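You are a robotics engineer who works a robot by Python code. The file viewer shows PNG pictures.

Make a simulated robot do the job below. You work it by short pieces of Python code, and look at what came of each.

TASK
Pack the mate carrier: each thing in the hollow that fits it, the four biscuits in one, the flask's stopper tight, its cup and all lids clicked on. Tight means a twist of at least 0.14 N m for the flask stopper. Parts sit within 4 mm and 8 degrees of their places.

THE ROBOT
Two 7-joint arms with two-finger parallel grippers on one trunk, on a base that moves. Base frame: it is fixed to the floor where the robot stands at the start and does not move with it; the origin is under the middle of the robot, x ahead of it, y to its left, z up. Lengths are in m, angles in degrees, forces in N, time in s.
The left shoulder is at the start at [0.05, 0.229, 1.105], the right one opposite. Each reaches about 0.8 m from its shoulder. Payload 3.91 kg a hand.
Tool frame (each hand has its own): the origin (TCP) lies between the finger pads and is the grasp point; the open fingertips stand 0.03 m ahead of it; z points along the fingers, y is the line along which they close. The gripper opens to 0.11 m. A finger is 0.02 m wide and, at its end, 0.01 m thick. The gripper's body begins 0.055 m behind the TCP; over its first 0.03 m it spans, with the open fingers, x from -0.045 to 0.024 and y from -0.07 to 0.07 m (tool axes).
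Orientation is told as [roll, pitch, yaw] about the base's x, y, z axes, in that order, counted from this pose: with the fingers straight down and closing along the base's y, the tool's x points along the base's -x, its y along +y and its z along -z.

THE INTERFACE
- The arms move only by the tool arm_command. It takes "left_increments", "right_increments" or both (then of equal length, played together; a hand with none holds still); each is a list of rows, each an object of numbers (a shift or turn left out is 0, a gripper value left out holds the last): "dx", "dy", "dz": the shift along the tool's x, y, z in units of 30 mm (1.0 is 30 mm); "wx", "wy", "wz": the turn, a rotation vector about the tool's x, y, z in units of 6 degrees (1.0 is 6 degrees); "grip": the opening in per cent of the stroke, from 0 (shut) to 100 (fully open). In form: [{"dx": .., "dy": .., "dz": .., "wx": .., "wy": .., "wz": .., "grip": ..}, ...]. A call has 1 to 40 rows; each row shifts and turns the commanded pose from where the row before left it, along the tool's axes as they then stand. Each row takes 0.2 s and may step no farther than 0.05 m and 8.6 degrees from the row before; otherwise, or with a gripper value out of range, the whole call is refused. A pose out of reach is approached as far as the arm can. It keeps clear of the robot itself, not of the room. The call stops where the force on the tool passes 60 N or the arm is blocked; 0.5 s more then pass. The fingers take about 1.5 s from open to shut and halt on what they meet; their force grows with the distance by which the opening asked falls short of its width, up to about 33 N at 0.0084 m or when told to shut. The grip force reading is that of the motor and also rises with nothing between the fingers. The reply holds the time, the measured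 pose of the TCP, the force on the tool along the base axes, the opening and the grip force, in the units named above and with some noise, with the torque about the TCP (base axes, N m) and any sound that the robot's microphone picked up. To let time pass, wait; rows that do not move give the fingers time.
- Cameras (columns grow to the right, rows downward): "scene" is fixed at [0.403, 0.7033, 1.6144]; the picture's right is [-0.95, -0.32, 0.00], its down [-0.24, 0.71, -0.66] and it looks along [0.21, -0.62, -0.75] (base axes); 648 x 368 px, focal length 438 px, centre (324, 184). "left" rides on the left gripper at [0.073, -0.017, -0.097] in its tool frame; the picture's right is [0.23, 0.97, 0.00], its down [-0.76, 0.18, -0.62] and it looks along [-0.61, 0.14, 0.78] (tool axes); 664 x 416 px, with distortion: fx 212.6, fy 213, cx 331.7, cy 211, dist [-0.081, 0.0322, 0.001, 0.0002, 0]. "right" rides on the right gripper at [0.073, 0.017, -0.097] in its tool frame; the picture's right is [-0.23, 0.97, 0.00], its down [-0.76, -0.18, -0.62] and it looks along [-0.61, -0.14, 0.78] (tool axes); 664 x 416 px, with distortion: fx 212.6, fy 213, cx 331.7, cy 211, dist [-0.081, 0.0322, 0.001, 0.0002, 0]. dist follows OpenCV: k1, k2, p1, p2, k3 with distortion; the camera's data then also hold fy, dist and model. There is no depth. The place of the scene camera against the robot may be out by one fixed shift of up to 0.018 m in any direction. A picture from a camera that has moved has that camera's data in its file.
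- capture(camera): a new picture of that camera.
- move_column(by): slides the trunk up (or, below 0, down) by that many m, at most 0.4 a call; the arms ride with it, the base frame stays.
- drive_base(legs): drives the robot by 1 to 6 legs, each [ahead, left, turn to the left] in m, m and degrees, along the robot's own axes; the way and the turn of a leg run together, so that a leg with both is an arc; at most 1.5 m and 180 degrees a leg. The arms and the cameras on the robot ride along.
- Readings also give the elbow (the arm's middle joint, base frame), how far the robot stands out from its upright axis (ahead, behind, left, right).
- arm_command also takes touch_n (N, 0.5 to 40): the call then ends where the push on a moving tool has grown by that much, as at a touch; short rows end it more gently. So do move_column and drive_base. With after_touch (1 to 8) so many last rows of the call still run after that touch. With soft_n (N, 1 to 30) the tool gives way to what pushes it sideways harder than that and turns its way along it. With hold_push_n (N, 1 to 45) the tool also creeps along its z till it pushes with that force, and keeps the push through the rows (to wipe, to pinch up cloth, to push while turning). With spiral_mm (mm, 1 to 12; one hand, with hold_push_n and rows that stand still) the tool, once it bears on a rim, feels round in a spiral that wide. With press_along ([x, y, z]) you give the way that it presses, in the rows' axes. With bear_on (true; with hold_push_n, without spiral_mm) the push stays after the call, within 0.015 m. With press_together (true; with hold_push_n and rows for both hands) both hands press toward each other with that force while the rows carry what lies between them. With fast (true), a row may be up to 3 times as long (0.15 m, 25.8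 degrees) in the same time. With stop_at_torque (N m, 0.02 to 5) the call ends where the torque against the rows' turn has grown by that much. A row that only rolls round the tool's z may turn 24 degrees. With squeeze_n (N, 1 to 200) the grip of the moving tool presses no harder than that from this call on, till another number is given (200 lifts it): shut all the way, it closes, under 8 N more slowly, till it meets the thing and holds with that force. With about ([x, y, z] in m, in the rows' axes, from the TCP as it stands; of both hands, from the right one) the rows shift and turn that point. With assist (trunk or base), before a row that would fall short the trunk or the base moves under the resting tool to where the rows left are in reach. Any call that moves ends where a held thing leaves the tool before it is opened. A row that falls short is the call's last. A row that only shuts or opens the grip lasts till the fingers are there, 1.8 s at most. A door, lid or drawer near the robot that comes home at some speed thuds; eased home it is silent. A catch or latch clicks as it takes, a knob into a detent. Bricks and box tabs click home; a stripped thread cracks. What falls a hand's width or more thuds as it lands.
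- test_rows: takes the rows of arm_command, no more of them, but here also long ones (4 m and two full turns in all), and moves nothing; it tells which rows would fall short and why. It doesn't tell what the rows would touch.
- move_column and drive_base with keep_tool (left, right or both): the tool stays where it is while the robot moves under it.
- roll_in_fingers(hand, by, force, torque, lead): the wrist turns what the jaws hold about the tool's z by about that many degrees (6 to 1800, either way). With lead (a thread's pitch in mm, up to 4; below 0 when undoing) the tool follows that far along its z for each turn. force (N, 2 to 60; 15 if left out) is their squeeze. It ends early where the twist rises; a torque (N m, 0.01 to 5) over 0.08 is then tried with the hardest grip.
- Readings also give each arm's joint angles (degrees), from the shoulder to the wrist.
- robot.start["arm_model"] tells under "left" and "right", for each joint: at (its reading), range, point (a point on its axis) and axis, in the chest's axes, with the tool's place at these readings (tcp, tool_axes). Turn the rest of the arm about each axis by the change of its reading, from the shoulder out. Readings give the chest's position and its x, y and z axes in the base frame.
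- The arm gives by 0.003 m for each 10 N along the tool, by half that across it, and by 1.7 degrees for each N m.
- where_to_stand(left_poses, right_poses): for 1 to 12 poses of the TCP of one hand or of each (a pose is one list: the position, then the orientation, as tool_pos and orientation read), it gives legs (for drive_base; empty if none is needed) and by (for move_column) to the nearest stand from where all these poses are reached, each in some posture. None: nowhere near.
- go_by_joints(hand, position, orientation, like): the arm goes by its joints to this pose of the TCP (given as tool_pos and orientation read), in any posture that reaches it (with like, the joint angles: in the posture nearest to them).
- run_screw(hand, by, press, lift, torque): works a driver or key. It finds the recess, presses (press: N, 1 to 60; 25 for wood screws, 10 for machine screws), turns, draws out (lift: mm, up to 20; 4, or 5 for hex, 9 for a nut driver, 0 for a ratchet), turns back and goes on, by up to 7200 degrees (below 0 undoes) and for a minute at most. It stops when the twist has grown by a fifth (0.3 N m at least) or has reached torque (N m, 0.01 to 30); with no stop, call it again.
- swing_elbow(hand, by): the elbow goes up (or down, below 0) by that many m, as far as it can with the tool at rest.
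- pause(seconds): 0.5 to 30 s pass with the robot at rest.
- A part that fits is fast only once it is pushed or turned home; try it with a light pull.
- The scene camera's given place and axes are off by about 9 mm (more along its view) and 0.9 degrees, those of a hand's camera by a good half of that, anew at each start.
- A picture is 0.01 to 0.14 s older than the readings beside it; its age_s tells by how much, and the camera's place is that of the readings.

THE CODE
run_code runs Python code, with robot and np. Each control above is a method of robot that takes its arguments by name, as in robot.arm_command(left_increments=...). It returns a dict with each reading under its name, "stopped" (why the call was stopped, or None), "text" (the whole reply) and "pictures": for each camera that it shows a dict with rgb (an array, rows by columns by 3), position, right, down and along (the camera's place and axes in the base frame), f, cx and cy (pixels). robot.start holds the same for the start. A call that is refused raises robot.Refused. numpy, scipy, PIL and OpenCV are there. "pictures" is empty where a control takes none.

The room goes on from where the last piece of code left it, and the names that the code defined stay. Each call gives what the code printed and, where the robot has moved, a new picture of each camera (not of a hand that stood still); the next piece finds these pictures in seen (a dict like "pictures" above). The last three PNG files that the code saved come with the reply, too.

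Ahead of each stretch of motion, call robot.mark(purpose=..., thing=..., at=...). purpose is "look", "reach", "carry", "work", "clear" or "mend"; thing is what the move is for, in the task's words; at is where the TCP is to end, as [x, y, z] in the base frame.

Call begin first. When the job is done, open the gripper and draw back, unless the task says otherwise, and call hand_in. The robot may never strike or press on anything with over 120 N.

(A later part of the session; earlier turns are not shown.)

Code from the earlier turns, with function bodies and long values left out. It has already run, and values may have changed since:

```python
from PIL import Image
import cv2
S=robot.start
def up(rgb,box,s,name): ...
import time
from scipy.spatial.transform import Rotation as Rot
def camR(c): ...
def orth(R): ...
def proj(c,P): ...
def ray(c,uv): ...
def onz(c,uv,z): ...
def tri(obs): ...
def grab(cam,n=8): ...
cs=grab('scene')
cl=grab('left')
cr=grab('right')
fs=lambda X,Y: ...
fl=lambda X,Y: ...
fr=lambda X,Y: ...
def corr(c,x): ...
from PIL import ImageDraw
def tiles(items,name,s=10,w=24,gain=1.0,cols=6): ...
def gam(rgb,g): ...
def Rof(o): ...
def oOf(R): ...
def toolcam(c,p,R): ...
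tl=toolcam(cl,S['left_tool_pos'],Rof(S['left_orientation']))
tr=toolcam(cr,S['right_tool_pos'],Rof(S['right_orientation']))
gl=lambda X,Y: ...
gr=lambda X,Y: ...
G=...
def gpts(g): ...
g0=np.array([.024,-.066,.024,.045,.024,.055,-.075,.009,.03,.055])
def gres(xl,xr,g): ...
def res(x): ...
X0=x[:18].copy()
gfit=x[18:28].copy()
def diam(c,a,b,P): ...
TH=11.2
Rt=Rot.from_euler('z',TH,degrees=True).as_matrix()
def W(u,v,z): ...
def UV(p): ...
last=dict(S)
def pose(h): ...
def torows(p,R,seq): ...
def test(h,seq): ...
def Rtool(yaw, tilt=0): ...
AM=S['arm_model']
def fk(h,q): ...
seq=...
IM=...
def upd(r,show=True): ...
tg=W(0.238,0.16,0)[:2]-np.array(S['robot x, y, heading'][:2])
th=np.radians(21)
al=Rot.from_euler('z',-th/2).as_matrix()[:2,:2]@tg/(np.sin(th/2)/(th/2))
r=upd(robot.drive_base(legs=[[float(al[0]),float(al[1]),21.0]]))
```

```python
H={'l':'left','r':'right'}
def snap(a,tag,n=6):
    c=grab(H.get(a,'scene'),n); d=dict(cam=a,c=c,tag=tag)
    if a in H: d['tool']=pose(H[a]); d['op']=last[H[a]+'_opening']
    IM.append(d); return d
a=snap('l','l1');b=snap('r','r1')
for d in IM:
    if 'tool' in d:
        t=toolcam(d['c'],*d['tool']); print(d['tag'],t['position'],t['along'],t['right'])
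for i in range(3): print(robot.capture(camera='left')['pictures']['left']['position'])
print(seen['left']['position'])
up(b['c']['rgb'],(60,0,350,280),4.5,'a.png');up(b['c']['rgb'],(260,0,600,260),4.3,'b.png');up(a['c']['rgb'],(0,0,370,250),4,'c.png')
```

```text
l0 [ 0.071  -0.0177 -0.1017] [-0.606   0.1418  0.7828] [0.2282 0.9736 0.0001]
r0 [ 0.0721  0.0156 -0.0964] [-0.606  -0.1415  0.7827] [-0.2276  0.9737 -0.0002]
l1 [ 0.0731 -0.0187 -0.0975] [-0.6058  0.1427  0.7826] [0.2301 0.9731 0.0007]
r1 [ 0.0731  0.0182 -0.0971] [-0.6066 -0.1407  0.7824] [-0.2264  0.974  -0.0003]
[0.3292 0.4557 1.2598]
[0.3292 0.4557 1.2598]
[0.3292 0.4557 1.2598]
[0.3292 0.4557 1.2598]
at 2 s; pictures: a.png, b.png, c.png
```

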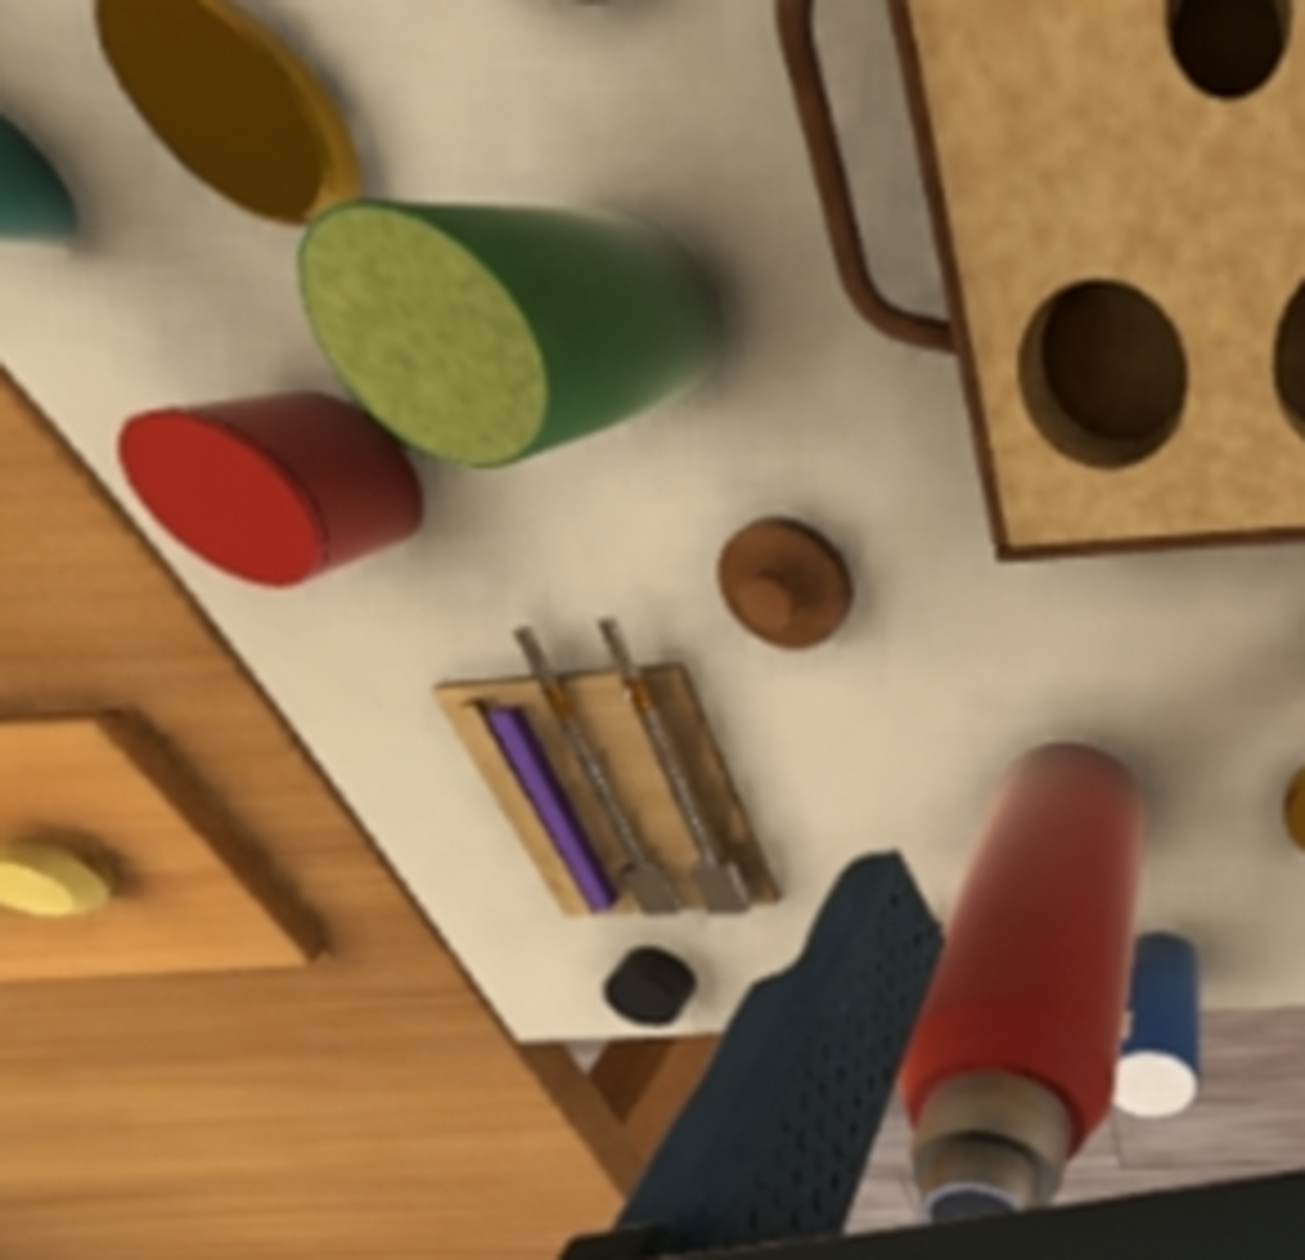

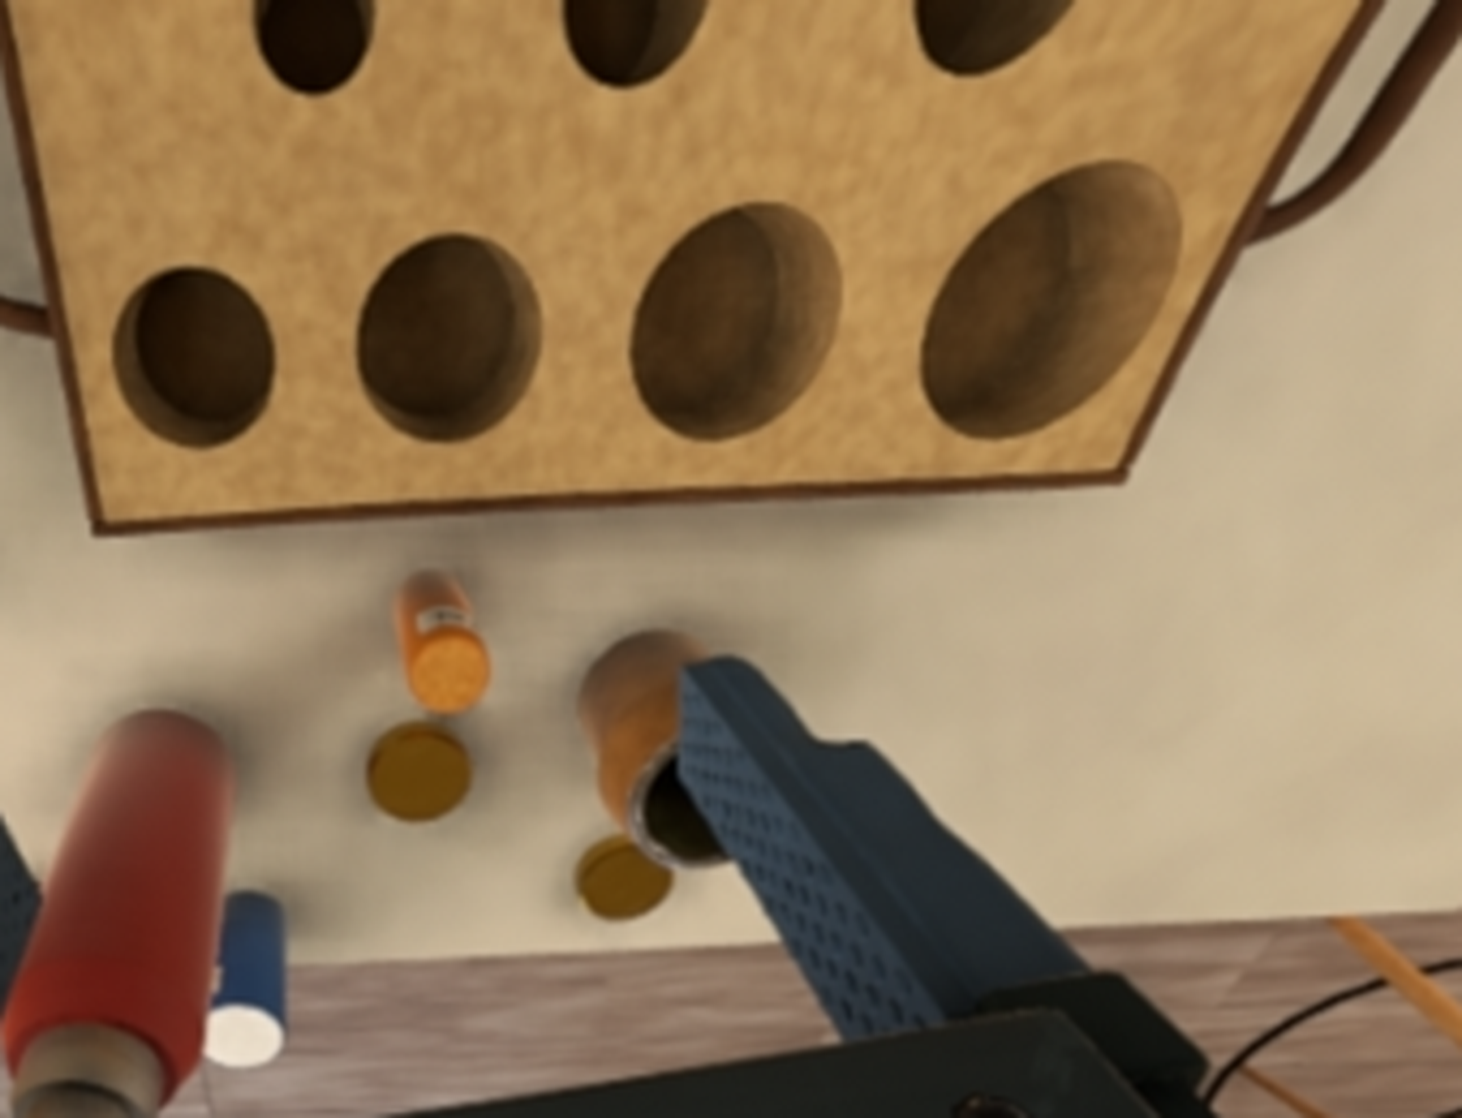

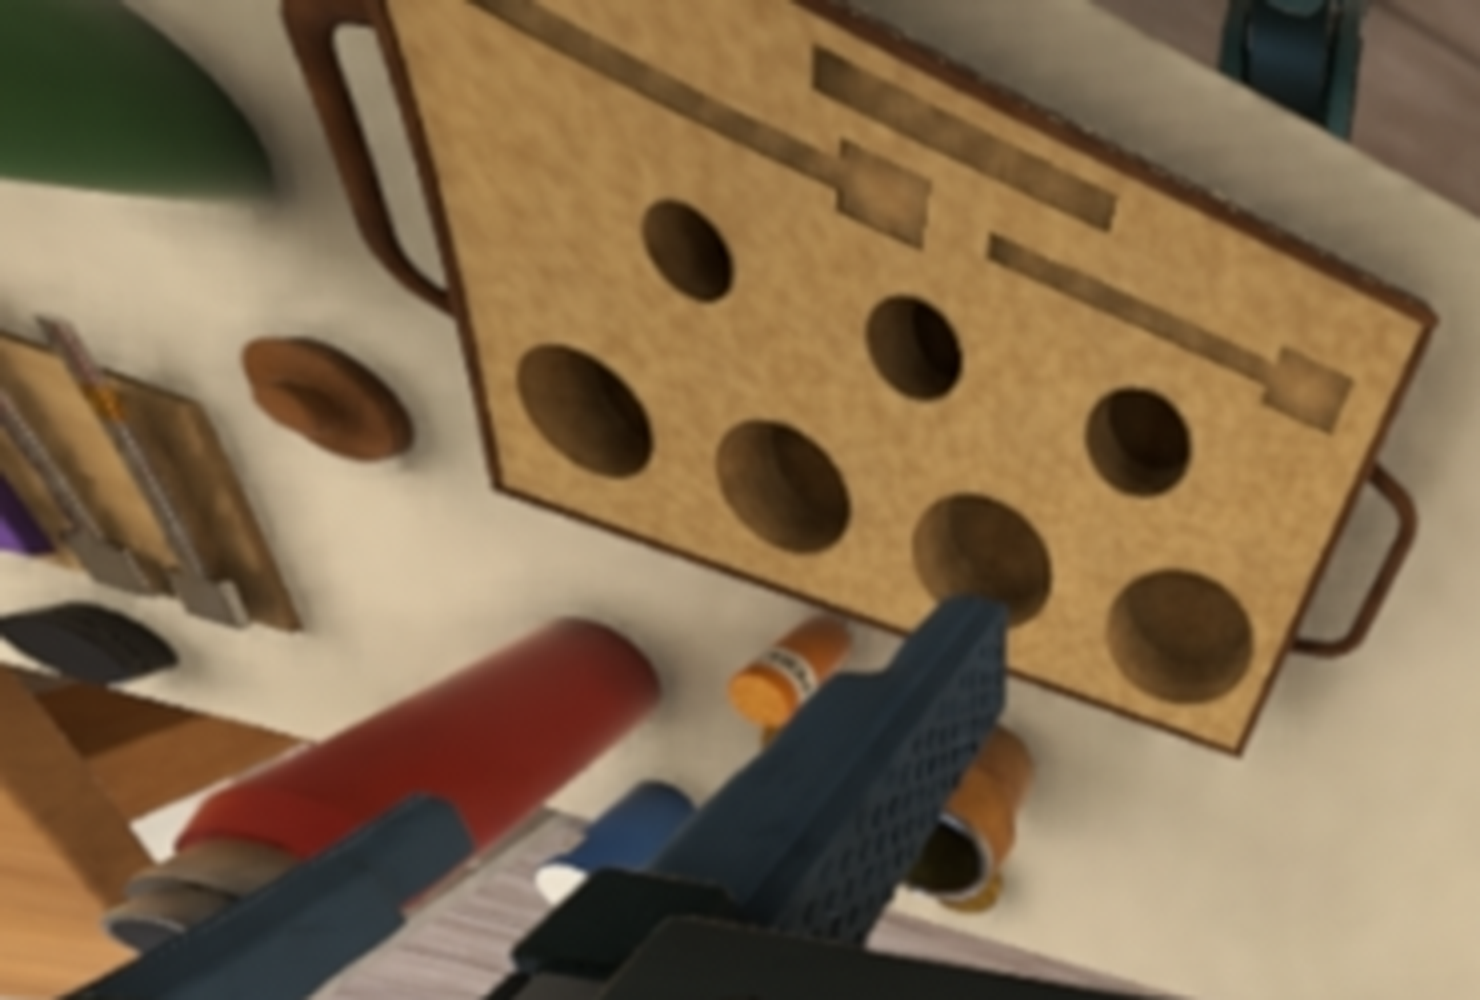

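```python
src=r'''
from scipy.ndimage import map_coordinates, gaussian_filter1d
def expm(w):
    return cv2.Rodrigues(np.asarray(w,float))[0]
NOM={'l':(np.array([.073,-.017,-.097]),orth(np.array([[.228,.9737,0],[-.7621,.1785,-.6223],[-.606,.1418,.7827]]).T)),
     'r':(np.array([.073,.017,-.097]),orth(np.array([[-.228,.9737,0],[-.7621,-.1785,-.6223],[-.606,-.1418,.7827]]).T))}
class Tr(dict):
    log=None
    def __getitem__(s,k):
        if not isinstance(k,str): return k
        if s.log is not None: s.log.add(k)
        return dict.__getitem__(s,k)
def par(n,v,sg=None,mean=None):
    V[n]=float(v)
    if sg is not None: PR[n]=(float(v) if mean is None else mean,sg)
    return n
def six(p): return np.array([V[p+str(i)] for i in range(6)])
def mkcam(base,p,R,a):
    d=dict(position=p,right=R[:,0],down=R[:,1],along=R[:,2],cx=base['cx']+V[a+'.cx'],cy=base['cy']+V[a+'.cy'],f=base['f']*(1+V[a+'.f']))
    if 'dist' in base: d['dist']=base['dist']; d['fy']=base['fy']*(1+V[a+'.f'])
    return d
def mount(a):
    x=six(a+'.m'); p,R=NOM[a]; return p+R@x[:3],R@expm(x[3:])
def toolof(im):
    x=six(im['tag']+'.d'); return im['p0']+x[:3],expm(x[3:])@im['R0']
def camof(im):
    a=im['cam']
    if a=='s':
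        x=six('s.m'); R=Rt.T@orth(camR(im['c'])); return mkcam(im['c'],Rt.T@im['c']['position']+R@x[:3],R@expm(x[3:]),a)
    p,R=toolof(im); mp,mR=mount(a); return mkcam(im['c'],p+R@mp,R@mR,a)
def prep(im):
    im['pl']=dict(PL); im['f']=im['c']['rgb'].astype(np.float32); im['obs']=[]
    if im['cam']!='s':
        mp,mR=NOM[im['cam']]; Rc=orth(camR(im['c']))@mR.T; pc=im['c']['position']-Rc@mp
        im['pc']=Rt.T@pc; im['pt']=Rt.T@im['tool'][0]
        im['p0']=(im['pc']+im['pt'])/2; im['R0']=Rt.T@orth(Rc*.6+im['tool'][1]*.4)
        for i in range(6): par(im['tag']+'.d%d'%i,0,0.001 if i<3 else np.radians(.08))
def frame(pl):
    o=np.array([V[pl['u']],V[pl['v']],V[pl['z']]+V[pl.get('dz',0.)]])
    R=expm([V[pl.get('a',0.)],V[pl.get('b',0.)],0])@expm([0,0,V[pl.get('w',0.)]])
    return o,R
# curves: ('c',r,z,mode,rho) circle; ('s',r0,z0,r1,z1,sign) side; ('l',A,B) line with coordinates as sums of (coef,param)
def val(e):
    return sum(c*V[p] for c,p in e) if isinstance(e,list) else V[e]
def cpts(cv,pl,t,cp):
    o,R=frame(pl); e=R.T@(cp-o)
    if cv[0]=='c':
        r,z,rho=val(cv[1]),val(cv[2]),V[cv[4]]; n=np.stack([np.cos(t),np.sin(t),0*t],1)
        P=n*(r-rho); P[:,2]=z+(rho if cv[3]=='near' else -rho)
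        if rho!=0:
            m=np.cross(P-e,np.stack([-n[:,1],n[:,0],0*t],1)); m/=np.linalg.norm(m,axis=1,keepdims=True); m*=np.sign((m*n).sum(1))[:,None]; P=P+rho*m
    elif cv[0]=='s':
        r0,z0,r1,z1=[val(k) for k in cv[1:5]]; re=r0+(r1-r0)*(e[2]-z0)/(z1-z0)
        a=np.arctan2(e[1],e[0])+cv[5]*np.arccos(np.clip(re/np.hypot(e[0],e[1]),-1,1)); r=r0+(r1-r0)*t
        P=np.stack([r*np.cos(a),r*np.sin(a),z0+(z1-z0)*t],1)
    else:
        A=np.array([val(k) for k in cv[1]]);B=np.array([val(k) for k in cv[2]]); P=A+(B-A)*t[:,None]
    return o+P@R.T
def hitbox(o,D,lo,hi):
    with np.errstate(all='ignore'):
        t0=(np.array(lo)-o)/D; t1=(np.array(hi)-o)/D
    return np.minimum(t0,t1).max(1),np.maximum(t0,t1).min(1)
def hitcyl(o,D,r,z0,z1):
    a=(D[:,:2]**2).sum(1)+1e-15; b=D[:,:2]@o[:2]; c=o[:2]@o[:2]-r*r; q=b*b-a*c; s=np.sqrt(np.maximum(q,0))
    ta,tb=(z0-o[2])/D[:,2],(z1-o[2])/D[:,2]
    return np.maximum((-b-s)/a,np.minimum(ta,tb)),np.where(q>0,np.minimum((-b+s)/a,np.maximum(ta,tb)),-1)
def visible(im,P,cp,me):
    ok=np.ones(len(P),bool); D=P-cp
    for n,pl in im['pl'].items():
        o,R=frame(pl); e=R.T@(cp-o); Dl=D@R; m=-0.0012 if n==me else 0.001
        for sd in OB[n]['solid']:
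            if sd[0]=='c': a,b=hitcyl(e,Dl,val(sd[1])+m,val(sd[2])-m,val(sd[3])+min(m,-.0005))
            else: a,b=hitbox(e,Dl,np.array([val(k) for k in sd[1]])-m,np.array([val(k) for k in sd[2]])+[m,m,-.0012])
            h=(a<b)&(a<0.999)&(b>0)
            if n=='car' and h.any():
                Q=e+Dl*((0-e[2])/Dl[:,2])[:,None]
                for k in range(1,8): h&=np.hypot(Q[:,0]-V['h%d.u'%k],Q[:,1]-V['h%d.v'%k])>V['h%d.r'%k]-.002
            ok&=~h
    if im['cam']!='s':
        p,R=toolof(im); e=R.T@(cp-p); Dl=D@R; y=im['op']/2
        for lo,hi in (([-.012,y-.0012,-.07],[.012,y+.013,.0315]),([-.012,-y-.013,-.07],[.012,-y+.0012,.0315]),([-.012,y,-.07],[.012,y+.02,.004]),([-.012,-y-.02,-.07],[.012,-y,.004]),([-.06,-.075,-.3],[.0235,.075,-.0525])):
            a,b=hitbox(e,Dl,lo,hi); ok&=~((a<b)&(a<1)&(b>0))
    return ok
def samples(im,n,cv,c,step=2.5):
    pl=im['pl'][n]; cp=c['position']
    if cv[0]=='h':
        pl=pl; 
    f=lambda t:curve(cv,pl,t,cp)
    T=2*np.pi if cv[0] in 'ch' else 1.
    P=f(np.linspace(0,T,17)); q=(P-cp)@camR(c)
    if (q[:,2]<0.01).all(): return None
    uv=np.clip(proj(c,P),-100,800); L=np.linalg.norm(np.diff(uv,axis=0),axis=1).sum(); N=int(np.clip(L/step,2,90))
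    t=(np.arange(N)+.5)/N*T
    if cv[0] in 'sl': t=.06+.88*t
    P=f(t); q=(P-cp)@camR(c); uv=proj(c,P); tg=proj(c,f(t+1e-3))-uv; tg/=np.linalg.norm(tg,axis=1,keepdims=True)+1e-12
    Hh,Ww=im['f'].shape[:2]
    ok=(q[:,2]>0.01)&(np.hypot(q[:,0],q[:,1])<1.9*q[:,2])&(uv[:,0]>4)&(uv[:,0]<Ww-4)&(uv[:,1]>4)&(uv[:,1]<Hh-4)
    if not ok.any(): return None
    o,R=frame(pl); e=R.T@(cp-o)
    if cv[0]=='c' and cv[3]!='all':
        near=np.cos(t)*e[0]+np.sin(t)*e[1]>val(cv[1]); ok&=~near if cv[3]=='far' else near
    if cv[0]=='s' and np.hypot(e[0],e[1])<1.1*val(cv[1]): return None
    ok&=visible(im,P,cp,n)
    if 'mask' in im: ok&=im['mask'](uv)
    if ok.sum()<2: return None
    return t[ok],uv[ok],np.stack([-tg[ok,1],tg[ok,0]],1)
def curve(cv,pl,t,cp):
    if cv[0]=='h':
        o,R=frame(pl); k=cv[1]; r=V[k+'.r']
        return o+np.stack([V[k+'.u']+r*np.cos(t),V[k+'.v']+r*np.sin(t),0*t-V[cv[2]]],1)@R.T
    return cpts(cv,pl,t,cp)
def find(im,k=3.,only=None,thr=3.):
    c=camof(im); im['obs']=[o for o in im['obs'] if only is not None and o[0] not in only]
    s=np.arange(-k-2,k+2.01,.25)
    for n in im['pl']:
        if only is not None and n not in only: continue
        for cv in OB[n]['curves']:
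            r=samples(im,n,cv,c)
            if r is None: continue
            t,uv,nr=r; pr=0
            for tt in (-.8,0,.8):
                X=uv[:,None,:]+nr[:,None,:]*s[None,:,None]-.5+tt*np.stack([nr[:,1],-nr[:,0]],1)[:,None,:]
                pr=pr+cv2.remap(im['f'],X[...,0].astype(np.float32),X[...,1].astype(np.float32),cv2.INTER_CUBIC,borderMode=cv2.BORDER_REPLICATE)/3
            g=np.linalg.norm(gaussian_filter1d(pr,2.,axis=1,order=1),axis=2)*4
            pk=np.zeros_like(g); pk[:,1:-1]=g[:,1:-1]*(g[:,1:-1]>=g[:,2:])*(g[:,1:-1]>=g[:,:-2]); pk*=(abs(s)<=k)*np.exp(-.5*(s/k)**2)
            j=np.clip(pk.argmax(1),1,len(s)-2); i=np.arange(len(j)); a,b,d=g[i,j-1],g[i,j],g[i,j+1]
            off=s[j]+.25*np.clip(.5*(a-d)/(a-2*b+d-1e-9),-1,1); ok=pk[i,j]>thr
            if ok.sum()>=2: im['obs'].append((n,cv,t[ok],(uv+nr*off[:,None])[ok],nr[ok],1/(0.25+3/b[ok])))
def ores(im,o,c):
    n,cv,t,uv,nr,w=o
    return ((proj(c,curve(cv,im['pl'][n],t,c['position']))-uv)*nr).sum(1)*w
def deps(f):
    V.log=set(); r=f(); d=V.log; V.log=None; return r,d
def solve(ims,free,it=4,extra=(),cs=2.):
    free=[k for k in free]; ix={k:i for i,k in enumerate(free)}; N=len(free); h=1e-6
    for _ in range(it):
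        A=np.zeros((N,N)); b=np.zeros(N); al=[]
        def add(r,J,rob=True):
            if not J: return
            w=1/(1+(r/cs)**2)*min(1,(12/len(r))**.5) if rob else np.ones(len(r)); ii=[ix[k] for k in J]; M=np.array(list(J.values()))
            A[np.ix_(ii,ii)]+=(M*w)@M.T; b[ii]-=(M*w)@r
        for im in ims:
            c,dc=deps(lambda:camof(im)); cd={}
            for k in dc:
                if k in ix: V[k]+=h; cd[k]=camof(im); V[k]-=h
            for o in im['obs']:
                P,d=deps(lambda:curve(o[1],im['pl'][o[0]],o[2],c['position']))
                e=lambda c_:((proj(c_,P)-o[3])*o[4]).sum(1)*o[5]
                r=e(c); J={k:(e(c2)-r)/h for k,c2 in cd.items()}
                for k in d:
                    if k in ix: V[k]+=h; J[k]=(ores(im,o,c)-r)/h; V[k]-=h
                add(r,J); al.append(r/o[5])
        for f in extra:
            r,d=deps(f); J={}
            for k in d:
                if k in ix: V[k]+=h; J[k]=(f()-r)/h; V[k]-=h
            add(r,J,False)
        for k,i in ix.items():
            m,sg=PR.get(k,(V[k],.02)); A[i,i]+=1/sg**2; b[i]-=(V[k]-m)/sg**2
        dx=np.linalg.solve(A,b)
        for k,i in ix.items(): V[k]+=dx[i]
    sd=np.sqrt(np.diag(np.linalg.inv(A))); SD.update({k:sd[i] for k,i in ix.items()})
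    return np.median(abs(np.concatenate(al))) if al else None
def overlay(im,name,box=None,s=None,g=1.3,pts=False):
    Hh,Ww=im['f'].shape[:2]; box=box or (0,0,Ww,Hh); s=s or min(1400/(box[2]-box[0]),1000/(box[3]-box[1]))
    I=Image.fromarray(gam(im['c']['rgb'],g)).crop(box).resize((int((box[2]-box[0])*s),int((box[3]-box[1])*s)),Image.BICUBIC); d=ImageDraw.Draw(I); c=camof(im)
    for n in im['pl']:
        for cv in OB[n]['curves']:
            r=samples(im,n,cv,c,step=max(1.,8/s))
            if r is not None:
                for X,Y in (r[1]-box[:2])*s: d.ellipse([X-1.5,Y-1.5,X+.5,Y+.5],fill=(0,255,255))
    if pts:
        for o in im['obs']:
            for X,Y in (o[3]-box[:2])*s: d.ellipse([X-1.5,Y-1.5,X+.5,Y+.5],fill=(255,0,255))
    I.save(name)
def gripres():
    r=[]; gp=gpts([V['g%d'%i] for i in range(10)]); P=np.array([gp[k] for k in G]); w=np.array([.3 if k[0]=='s' else .6 for k in G])[:,None]
    for j,(a,b) in enumerate((('l',cl),('r',cr))):
        r+=list(((proj(mkcam(b,*mount(a),a),P)-np.array([G[k][j] for k in G]))/w).ravel())
    return np.array(r)
def show(*pre):
    for p in pre: print('  '.join('%s=%.1f(%.1f)'%(k,V[k]*1000,SD.get(k,0)*1000) for k in V if k.startswith(p)))
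'''
open('vis.py','w').write(src); exec(src)
V=Tr(); PR={}; SD={}; PL={}; OB={}
for a in 'slr':
    par(a+'.cx',0,.4);par(a+'.cy',0,.4);par(a+'.f',0,.004)
    if a=='s': x=X0[:6]
    else:
        t=corr(tl,X0[6:12]) if a=='l' else corr(tr,X0[12:18]); p,R=NOM[a]; x=np.r_[R.T@(t['position']-p),Rot.from_matrix(R.T@camR(t)).as_rotvec()]
    for i in range(6): par(a+'.m%d'%i,x[i],(.015 if a=='s' else .004) if i<3 else .012,0.)
for i,sg in enumerate([.003,.01,.01,.01,.003,.01,.01,.001,.001,.0004]): par('g%d'%i,gfit[i],sg,g0[i])
par('ZT',.791,.02); par('ZC',.8537,.02)
for im in IM: prep(im)
s0,l0,r0,l1,r1=IM
c=camof(l1)
for k,p in dict(s1a=(470,0),s1b=(836,186),s1c=(838,160),s1d=(842,138),s1e=(932,183),s1f=(922,250),s1g=(836,205),b1=(813,42),b2=(812,86),b3=(1117,198),b4=(1110,233),s2a=(990,232),s2b=(987,259),s2c=(1277,363),s2d=(1268,386),s2e=(1284,346),s2f=(1354,382),s2g=(1333,435),s2h=(1262,402),h4=(1179,636),h7=(1139,442),h1=(585,410),c1=(1240,757),c2=(494,490),c3=(1438,320)).items(): print(k,onz(c,np.array(p)/4,.8537))
c=camof(s0); print(onz(c,fs(1085,598),.8537))
c1=camof(r1); f1=lambda X,Y:np.array([60+X/4.5,Y/4.5]); f11=lambda X,Y:np.array([190+X/11,110+Y/11])
for k,(a,b) in dict(flasktop=(f11(252,352),f1(972,1208)),blue=(fs(257,479),f1(1155,1083)),stop=(f11(372,232),f1(640,998)),st1tip=(f11(1178,552),f1(605,621)),st2tip=(f11(1202,436),f1(522,629)),st1h=(f11(580,483),f1(718,891)),st2h=(f11(615,375),f1(650,889)),brA=(f11(1080,322),f1(502,712)),brB=(f11(612,274),f1(600,910)),trA=(f11(1146,262),f1(433,688)),trB=(f11(615,210),f1(568,915)),trC=(f11(1056,640),f1(684,664))).items(): print(k,*tri([(c,a),(c1,b)]))
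```

```text
s1a [0.4855 0.0886 0.8537]
s1b [0.4855 0.204  0.8537]
s1c [0.4768 0.2042 0.8537]
s1d [0.4693 0.2051 0.8537]
s1e [0.4699 0.2387 0.8537]
s1f [0.4938 0.2382 0.8537]
s1g [0.4918 0.2044 0.8537]
b1 [0.4457 0.1941 0.8537]
b2 [0.4582 0.1941 0.8537]
b3 [0.4467 0.3067 0.8537]
b4 [0.459  0.3072 0.8537]
s2a [0.4771 0.2627 0.8537]
s2b [0.4868 0.2633 0.8537]
s2c [0.4768 0.386  0.8537]
s2d [0.4868 0.3857 0.8537]
s2e [0.4695 0.3862 0.8537]
s2f [0.4704 0.4193 0.8537]
s2g [0.494  0.4198 0.8537]
s2h [0.4938 0.3857 0.8537]
h4 [0.6146 0.3865 0.8537]
h7 [0.5312 0.3407 0.8537]
h1 [0.6143 0.1038 0.8537]
c1 [0.6714 0.4406 0.8537]
c2 [0.671  0.0593 0.8537]
c3 [0.4345 0.4413 0.8537]
[0.4792 0.0832 0.8537]
flasktop [0.8039 0.0553 1.0289] [array([-0. , -0.2]), array([ 0.2, -0.2])]
blue [0.9011 0.0915 0.8881] [array([-0.1, -0.1]), array([ 0.1, -0.1])]
stop [ 0.896  -0.2016  0.8106] [array([-0.1, -0.9]), array([ 0.7, -0.6])]
st1tip [ 0.6909 -0.1274  0.8061] [array([-0.2, -0.2]), array([ 0.1, -0.3])]
st2tip [ 0.6938 -0.1734  0.7966] [array([-0.2, -0.2]), array([ 0.1, -0.4])]
st1h [ 0.8265 -0.1261  0.8125] [array([-0.4, -0.8]), array([ 0.6, -0.8])]
st2h [ 0.8313 -0.1718  0.8003] [array([-0.2, -0.6]), array([ 0.5, -0.5])]
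brA [ 0.7235 -0.1867  0.8161] [array([-0.1, -0.2]), array([ 0.2, -0.2])]
brB [ 0.8385 -0.2     0.8059] [array([-0.2, -0.8]), array([ 0.7, -0.6])]
trA [ 0.7174 -0.2317  0.7944] [array([-0.2, -0.3]), array([ 0.3, -0.4])]
trB [ 0.8444 -0.225   0.8013] [array([-0.1, -0.4]), array([ 0.4, -0.3])]
trC [ 0.7151 -0.1052  0.7981] [array([-0.3, -0.3]), array([ 0.1, -0.5])]
at 2 s; pictures: none, as the robot has not moved
```

```python
def place(n,key,u,v,z='ZT',dz=0.,w=None,tilt=False):
    pl=dict(u=par(key+'.u',u,.02),v=par(key+'.v',v,.02),z=z if isinstance(z,str) else par(key+'.z',z,.003),dz=dz)
    if w is not None: pl['w']=par(key+'.w',w,.1)
    if tilt: pl['a']=par(key+'.a',0,.02); pl['b']=par(key+'.b',0,.02)
    PL[n]=pl; return pl
def cylc(r,z0,z1,top='all',bot=True,rho=0.,side=True):
    c=[]
    if top: c.append(('c',r,z1,top,rho))
    if bot: c.append(('c',r,z0,'near',rho))
    if side: c+=[('s',r,z0,r,z1,1),('s',r,z0,r,z1,-1)]
    return c
def tin(n,r,h,u,v):
    par(n+'.r',r,.005);par(n+'.h',h,.01); OB[n]=dict(curves=cylc(n+'.r',0.,n+'.h'),solid=[('c',n+'.r',0.,n+'.h')]); place(n,n,u,v)
tin('orange',.0155,.082,*UV([.673,.326,0])[:2]); tin('teal',.019,.083,*UV([.579,-.152,0])[:2]); tin('green',.0295,.114,*UV([.587,.0444,0])[:2])
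tin('blue',.0225,.096,.902,.090); tin('cup',.0275,.059,*UV([.6563,-.0853,0])[:2]); tin('stop',.020,.021,.894,-.2)
par('bis.r',.026,.003);par('bis.h',.016,.003);par('bis.rho',.003,.001)
for n,p in dict(bis1=(.4667,-.0947),bis2=(.5494,-.06),bis3=(.7562,.3392),bis4=(.8049,.464)).items():
    OB[n]=dict(curves=cylc('bis.r',0.,'bis.h',top='far',rho='bis.rho',side=False),solid=[('c',.0245,.002,.012)]); place(n,n,*UV([*p,0])[:2])
par('lid.h',.014,.004);par('knob.r',.01,.002);par('knob.h',.029,.004)
for n,(r,p) in dict(lidS=(.0195,(.4897,-.1599)),lidM=(.0265,(.6785,.09)),lidL=(.0335,(.474,.048)),lidT=(.023,(.872,.141))).items():
    par(n+'.r',r,.002 if n!='lidT' else .0003); OB[n]=dict(curves=cylc(n+'.r',0.,'lid.h')+cylc('knob.r','lid.h','knob.h',bot=False),solid=[('c',n+'.r',0.,'lid.h'),('c','knob.r','lid.h','knob.h')]); place(n,n,*UV([*p,0])[:2])
for k,v in dict(r=.0365,h1=.18,r2=.024,h2=.193,h3=.215,r3=.0165,h4=.236).items(): par('flask.'+k,v,.01)
OB['flask']=dict(curves=cylc('flask.r',0.,'flask.h1',top=None)+cylc('flask.r2','flask.h2','flask.h3')+cylc('flask.r3','flask.h3','flask.h4',bot=False),solid=[('c','flask.r',0.,'flask.h1'),('c','flask.r2','flask.h2','flask.h3'),('c','flask.r3','flask.h3','flask.h4')]); place('flask','flask',.805,.054)
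for k,v in dict(r=.033,h1=.05,r2=.034,h2=.125,r3=.029).items(): par('gourd.'+k,v,.01)
OB['gourd']=dict(curves=cylc('gourd.r',0.,.04,top=None)+[('c','gourd.r2','gourd.h2','far',0.),('c','gourd.r3','gourd.h2','all',0.)],solid=[('c','gourd.r',0.,.06),('c',.039,.065,.105)]); place('gourd','gourd',.776,.292)
cv=[]
for k,(u,v,r) in dict(h1=(.6135,.105,.0275),h2=(.613,.19,.031),h3=(.613,.285,.0345),h4=(.6135,.3865,.038),h5=(.529,.1505,.017),h6=(.529,.24,.0205),h7=(.53,.34,.024)).items():
    par(k+'.u',u);par(k+'.v',v);par(k+'.r',r); cv.append(('h',k,0.))
def rect(k,u,v,a,b,z=0.,skip=()):
    A=lambda su,sv:([(1,u),(su,a)],[(1,v),(sv,b)],z)
    return [('l',A(*p),A(*q)) for i,(p,q) in enumerate((((-1,-1),(-1,1)),((1,-1),(1,1)),((-1,-1),(1,-1)),((-1,1),(1,1)))) if i not in skip]
for k,v in {'sl.a':.0048,'sl.ha':.012,'sl.L':.122,'sl.hL':.034,'sl1.u':.481,'sl1.v':.2045,'sl2.u':.481,'sl2.v':.386,'sb.u':.452,'sb.v':.2505,'sb.a':.006,'sb.b':.0565}.items(): par(k,v)
for k in ('sl1','sl2'):
    A=lambda w,s,l,t:([(1,k+'.u'),(s,w)],[(1,k+'.v'),(t,l)],0.)
    for s_ in (-1,1): cv+=[('l',A('sl.a',s_,'sl.L',-1),A('sl.a',s_,'sl.L',0)),('l',A('sl.ha',s_,'sl.hL',0),A('sl.ha',s_,'sl.hL',1)),('l',A('sl.a',s_,'sl.L',0),A('sl.ha',s_,'sl.L',0))]
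    cv+=[('l',A('sl.a',-1,'sl.L',-1),A('sl.a',1,'sl.L',-1)),('l',A('sl.ha',-1,'sl.hL',1),A('sl.ha',1,'sl.hL',1))]
cv+=rect('sb','sb.u','sb.v','sb.a','sb.b')
for k,v in {'ck.u':.552,'ck.v':.25,'ck.a':.1145,'ck.b':.187}.items(): par(k,v)
cv+=rect('ck','ck.u','ck.v','ck.a','ck.b')
OB['car']=dict(curves=cv,solid=[('b',(.433,.058,-.063),(.672,.442,0.))])
PL['car']=dict(u=0.,v=0.,z='ZC',w=par('car.w',0.,.02))
for im in IM: im['pl']=dict(PL)
l1['mask']=lambda uv:~((uv[:,0]<122)&(uv[:,1]>195))
def used(ims):
    d=set()
    for im in ims:
        c,dc=deps(lambda:camof(im)); d|=dc
        for o in im['obs']: d|=deps(lambda:ores(im,o,c))[1]
    return sorted(d|{'g%d'%i for i in range(10)})
t0=time.time()
for k in (3,2.5,1.5,1.2):
    for im in IM: find(im,k)
    print(solve(IM,used(IM),3,[gripres]),time.time()-t0)
show('Z','s.','l.','r.','l0','r0','l1','r1','h','sl','sb','ck','car','orange','teal','green','blue','cup','stop','bis','lid','knob','flask','gourd')
overlay(s0,'a.png',(130,90,430,368));overlay(r1,'b.png',(60,0,560,280));overlay(l1,'c.png',(0,0,370,250))
```

```text
0.16553758906177196 2.423875331878662
0.12547867670884139 4.003728866577148
0.11911978477637486 5.446312427520752
0.11138576247186038 6.846736907958984
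ZT=796.7(1.8)  ZC=853.8(1.7)
s.cx=340.3(350.7)  s.cy=-61.3(371.5)  s.f=3.3(1.8)  s.m0=-0.4(1.1)  s.m1=11.4(1.1)  s.m2=24.9(2.2)  s.m3=-7.9(1.0)  s.m4=7.4(1.2)  s.m5=-2.4(1.0)
l.cx=-393.2(175.8)  l.cy=242.3(239.3)  l.f=-2.1(1.2)  l.m0=-1.1(0.2)  l.m1=-0.2(0.6)  l.m2=1.1(1.2)  l.m3=-1.6(1.4)  l.m4=1.5(1.2)  l.m5=-11.4(0.9)
r.cx=429.8(133.8)  r.cy=586.3(207.8)  r.f=-0.9(0.8)  r.m0=-3.5(0.2)  r.m1=-1.8(0.6)  r.m2=-1.2(1.2)  r.m3=-3.1(1.3)  r.m4=-3.2(1.1)  r.m5=3.6(0.9)
l0.d0=0.1(0.6)  l0.d1=0.3(0.6)  l0.d2=-0.2(0.6)  l0.d3=-0.8(0.9)  l0.d4=1.0(1.1)  l0.d5=-0.6(0.9)
r0.d0=-0.0(0.7)  r0.d1=-0.6(0.8)  r0.d2=1.0(0.6)  r0.d3=0.4(0.9)  r0.d4=0.9(1.0)  r0.d5=-0.3(0.9)
l1.d0=-0.1(0.6)  l1.d1=-0.0(0.8)  l1.d2=-1.4(0.6)  l1.d3=-0.0(0.9)  l1.d4=-1.1(1.1)  l1.d5=1.0(0.9)
r1.d0=0.0(0.7)  r1.d1=0.4(0.6)  r1.d2=0.6(0.6)  r1.d3=-0.2(0.8)  r1.d4=-0.8(1.0)  r1.d5=-0.3(0.9)
h1.u=613.9(1.0)  h1.v=106.1(0.8)  h1.r=27.3(0.1)  h2.u=613.9(1.0)  h2.v=191.5(0.8)  h2.r=30.8(0.1)  h3.u=613.9(1.0)  h3.v=286.6(0.9)  h3.r=34.4(0.1)  h4.u=613.8(1.0)  h4.v=388.8(1.0)  h4.r=38.0(0.1)  h5.u=529.8(0.9)  h5.v=151.4(0.8)  h5.r=16.8(0.1)  h6.u=529.9(0.9)  h6.v=241.5(0.8)  h6.r=20.3(0.1)  h7.u=530.0(0.9)  h7.v=341.8(0.9)  h7.r=23.8(0.1)
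sl.a=5.1(0.0)  sl.ha=12.6(0.1)  sl.L=122.2(0.3)  sl.hL=33.9(0.2)  sl1.u=479.8(0.8)  sl1.v=205.6(0.8)  sl2.u=479.9(0.8)  sl2.v=386.0(1.0)
sb.u=450.8(0.8)  sb.v=251.6(0.8)  sb.a=6.8(0.0)  sb.b=56.5(0.2)
ck.u=550.3(0.9)  ck.v=251.5(0.8)  ck.a=113.8(0.3)  ck.b=185.6(0.4)
car.w=-2.9(1.2)
orange.r=15.3(0.1)  orange.h=77.2(0.3)  orange.u=724.5(1.1)  orange.v=190.3(0.7)
teal.r=18.8(0.1)  teal.h=82.5(0.3)  teal.u=538.7(1.0)  teal.v=-259.7(1.1)
green.r=29.3(0.1)  green.h=114.7(0.3)  green.u=584.9(0.9)  green.v=-67.9(0.7)
blue.r=22.0(0.1)  blue.h=90.9(0.4)  blue.u=903.4(1.5)  blue.v=89.2(0.8)
cup.r=27.8(0.1)  cup.h=55.8(0.3)  cup.u=627.7(1.1)  cup.v=-212.0(1.0)
stop.r=20.4(0.1)  stop.h=22.0(0.3)  stop.u=893.2(1.6)  stop.v=-196.5(1.1)
bis.r=25.8(0.1)  bis.h=12.7(0.3)  bis.rho=0.7(0.4)  bis1.u=439.9(0.9)  bis1.v=-185.0(0.9)  bis2.u=527.8(0.9)  bis2.v=-166.9(0.9)  bis3.u=808.5(1.3)  bis3.v=185.1(0.7)  bis4.u=881.2(1.5)  bis4.v=299.2(0.9)
lid.h=11.1(0.2)  lidS.r=18.8(0.1)  lidS.u=449.3(0.9)  lidS.v=-253.2(1.1)  lidM.r=26.0(0.1)  lidM.u=685.1(1.1)  lidM.v=-44.8(0.8)  lidL.r=33.0(0.1)  lidL.u=474.1(0.8)  lidL.v=-45.8(0.7)  lidT.r=23.1(0.3)  lidT.u=885.9(1.6)  lidT.v=-37.2(1.0)
knob.r=9.9(0.1)  knob.h=28.3(0.2)
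flask.r=35.9(0.1)  flask.h1=179.4(10.0)  flask.r2=24.8(0.1)  flask.h2=199.8(0.6)  flask.h3=210.6(0.6)  flask.r3=14.8(0.2)  flask.h4=234.6(0.6)  flask.u=804.4(1.3)  flask.v=56.7(0.7)
gourd.r=32.2(0.1)  gourd.h1=50.0(0.0)  gourd.r2=30.4(0.2)  gourd.h2=120.0(0.4)  gourd.r3=30.0(0.2)  gourd.u=774.3(1.3)  gourd.v=295.5(0.8)
at 2 s; pictures: a.png, b.png, c.png
```

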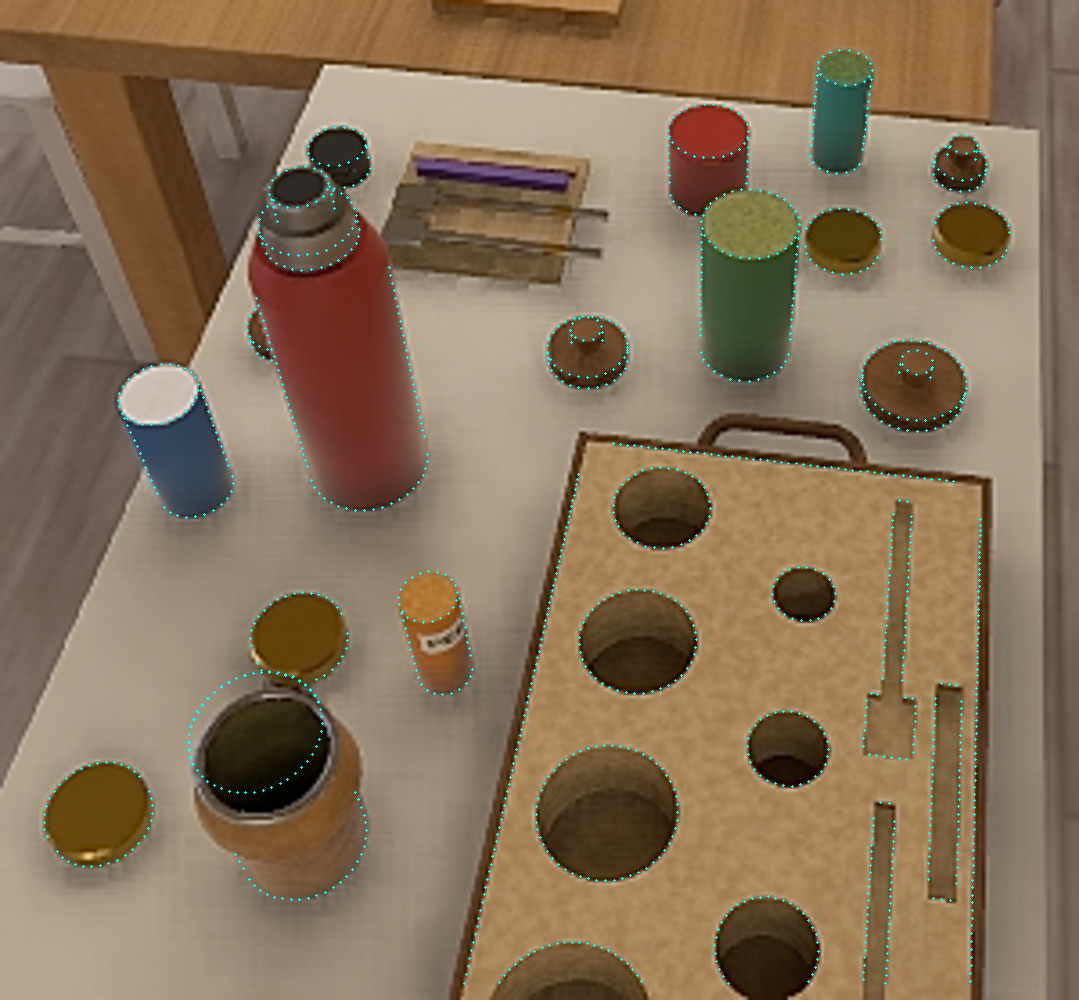

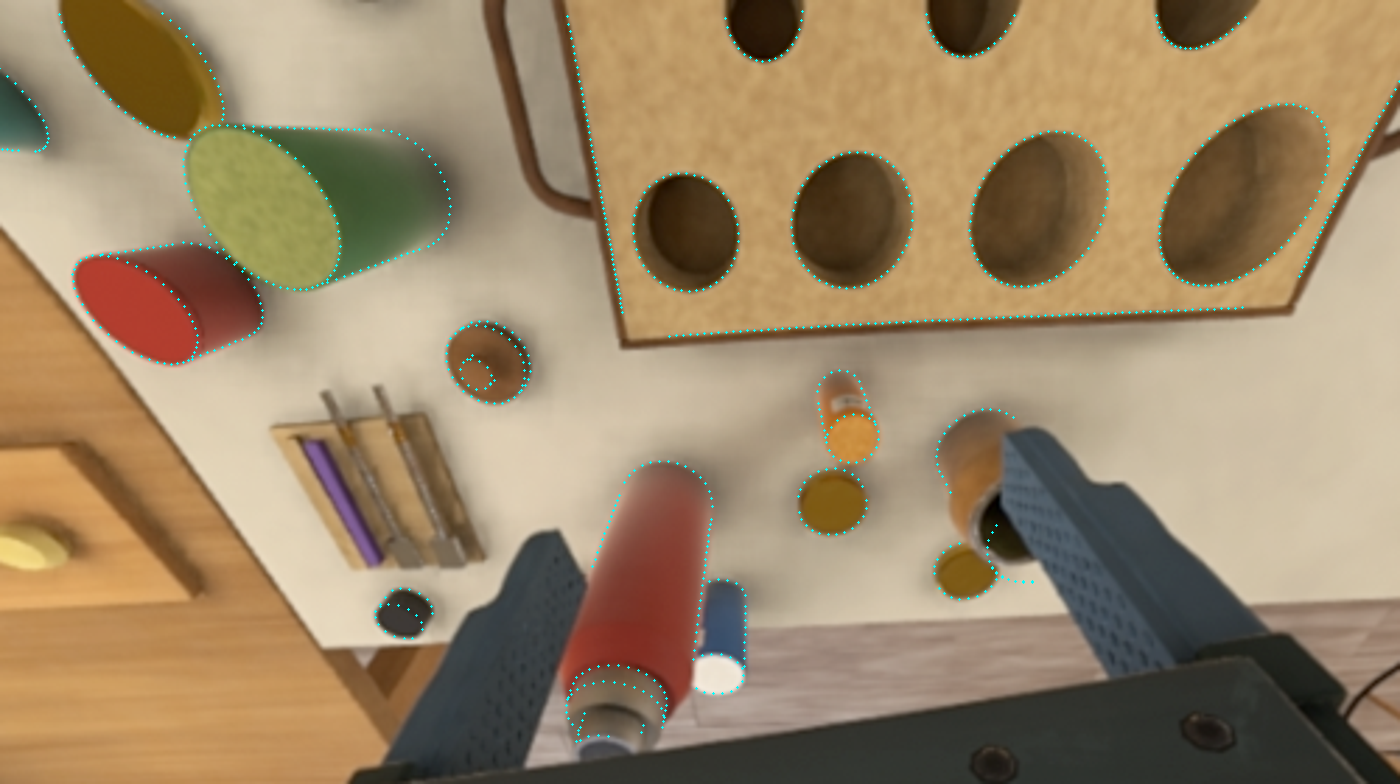

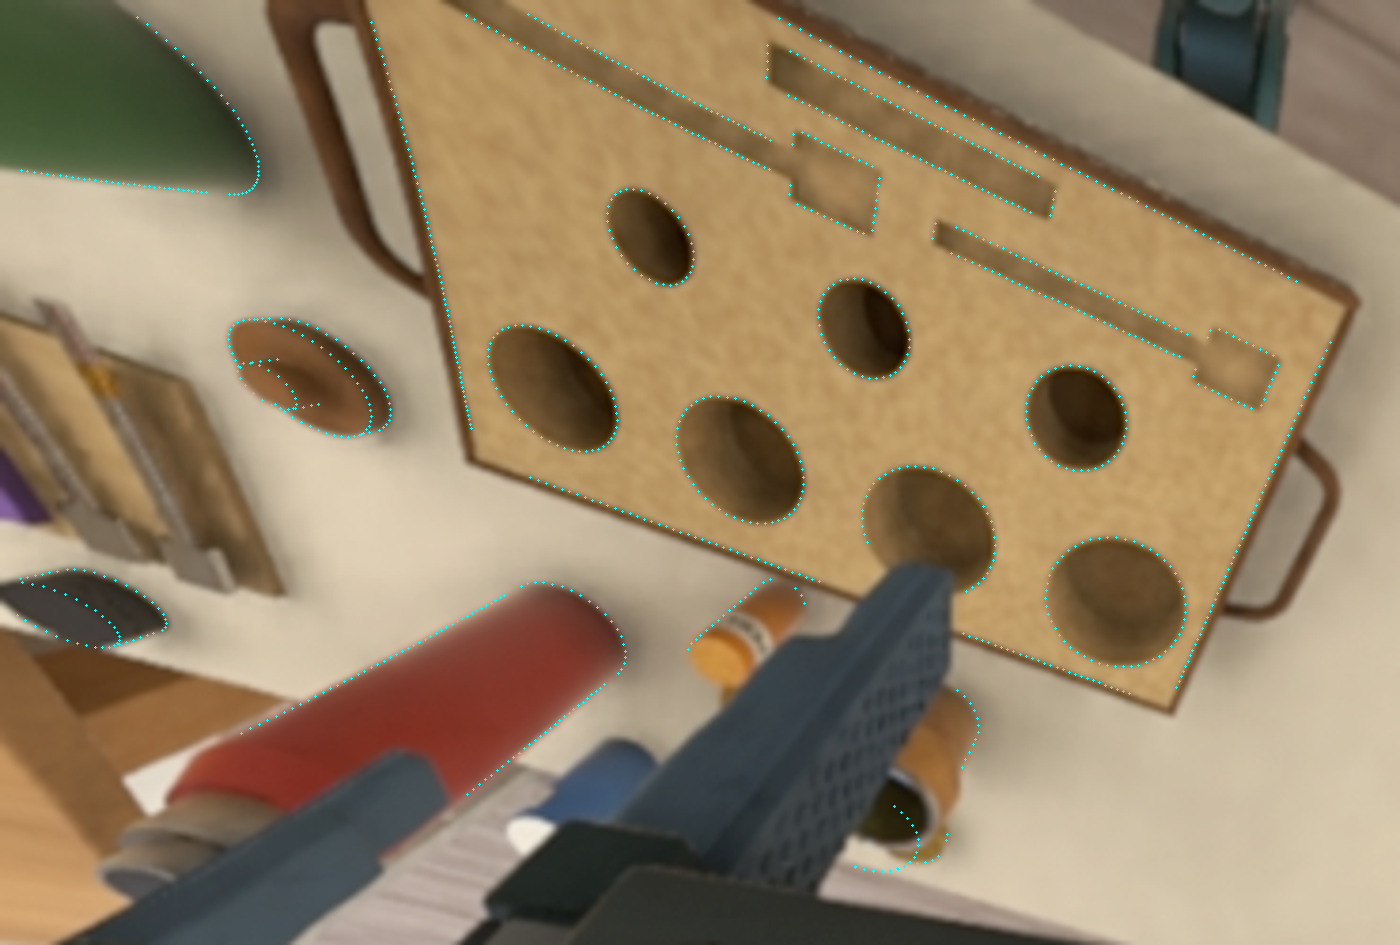

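```python
c=camof(s0)
def axis_z(c,uv,n,r=0):
    # height at which the ray passes the near side (r>0) of the thing's axis
    o,_=frame(PL[n]) if isinstance(n,str) else (n,0); d=ray(c,uv)[0]; e=c['position']; hd=np.hypot(*d[:2])
    return e[2]+d[2]/hd*((o-e)[:2]@d[:2]/hd-r)
print('gourd',axis_z(c,[135+690/10,240+603/10],'gourd')-V['ZT'])
print('flask',[axis_z(c,f11(*p),'flask',r)-V['ZT'] for p,r in (((252,352),0),((268,432),.017),((282,503),.0248),((305,612),.0248))])
for k,p in dict(h1=(817,615),h2=(790,750),h3=(756,920),h6=(957,880),h7=(935,1079)).items():
    dd=V['ZC']-axis_z(c,fs(*p),np.array([V[k+'.u'],V[k+'.v'],0]),-V[k+'.r']); print(k,dd)
up(gam(s0['c']['rgb'],1.5),(190,120,250,185),16,'a.png');up(gam(r1['c']['rgb'],1.5),(250,215,320,280),15,'b.png');up(gam(r0['c']['rgb'],1.5),(555,160,664,235),12,'c.png')
```

```text
gourd 0.09515918233322473
flask [np.float64(0.23500191192826259), np.float64(0.23268597016841863), np.float64(0.22392923823757538), np.float64(0.19814146465416516)]
h1 0.046797154404797925
h2 0.04786677716326837
h3 0.04770187148959226
h6 0.045833480210784816
h7 0.04263187711508254
at 2 s; pictures: a.png, b.png, c.png
```

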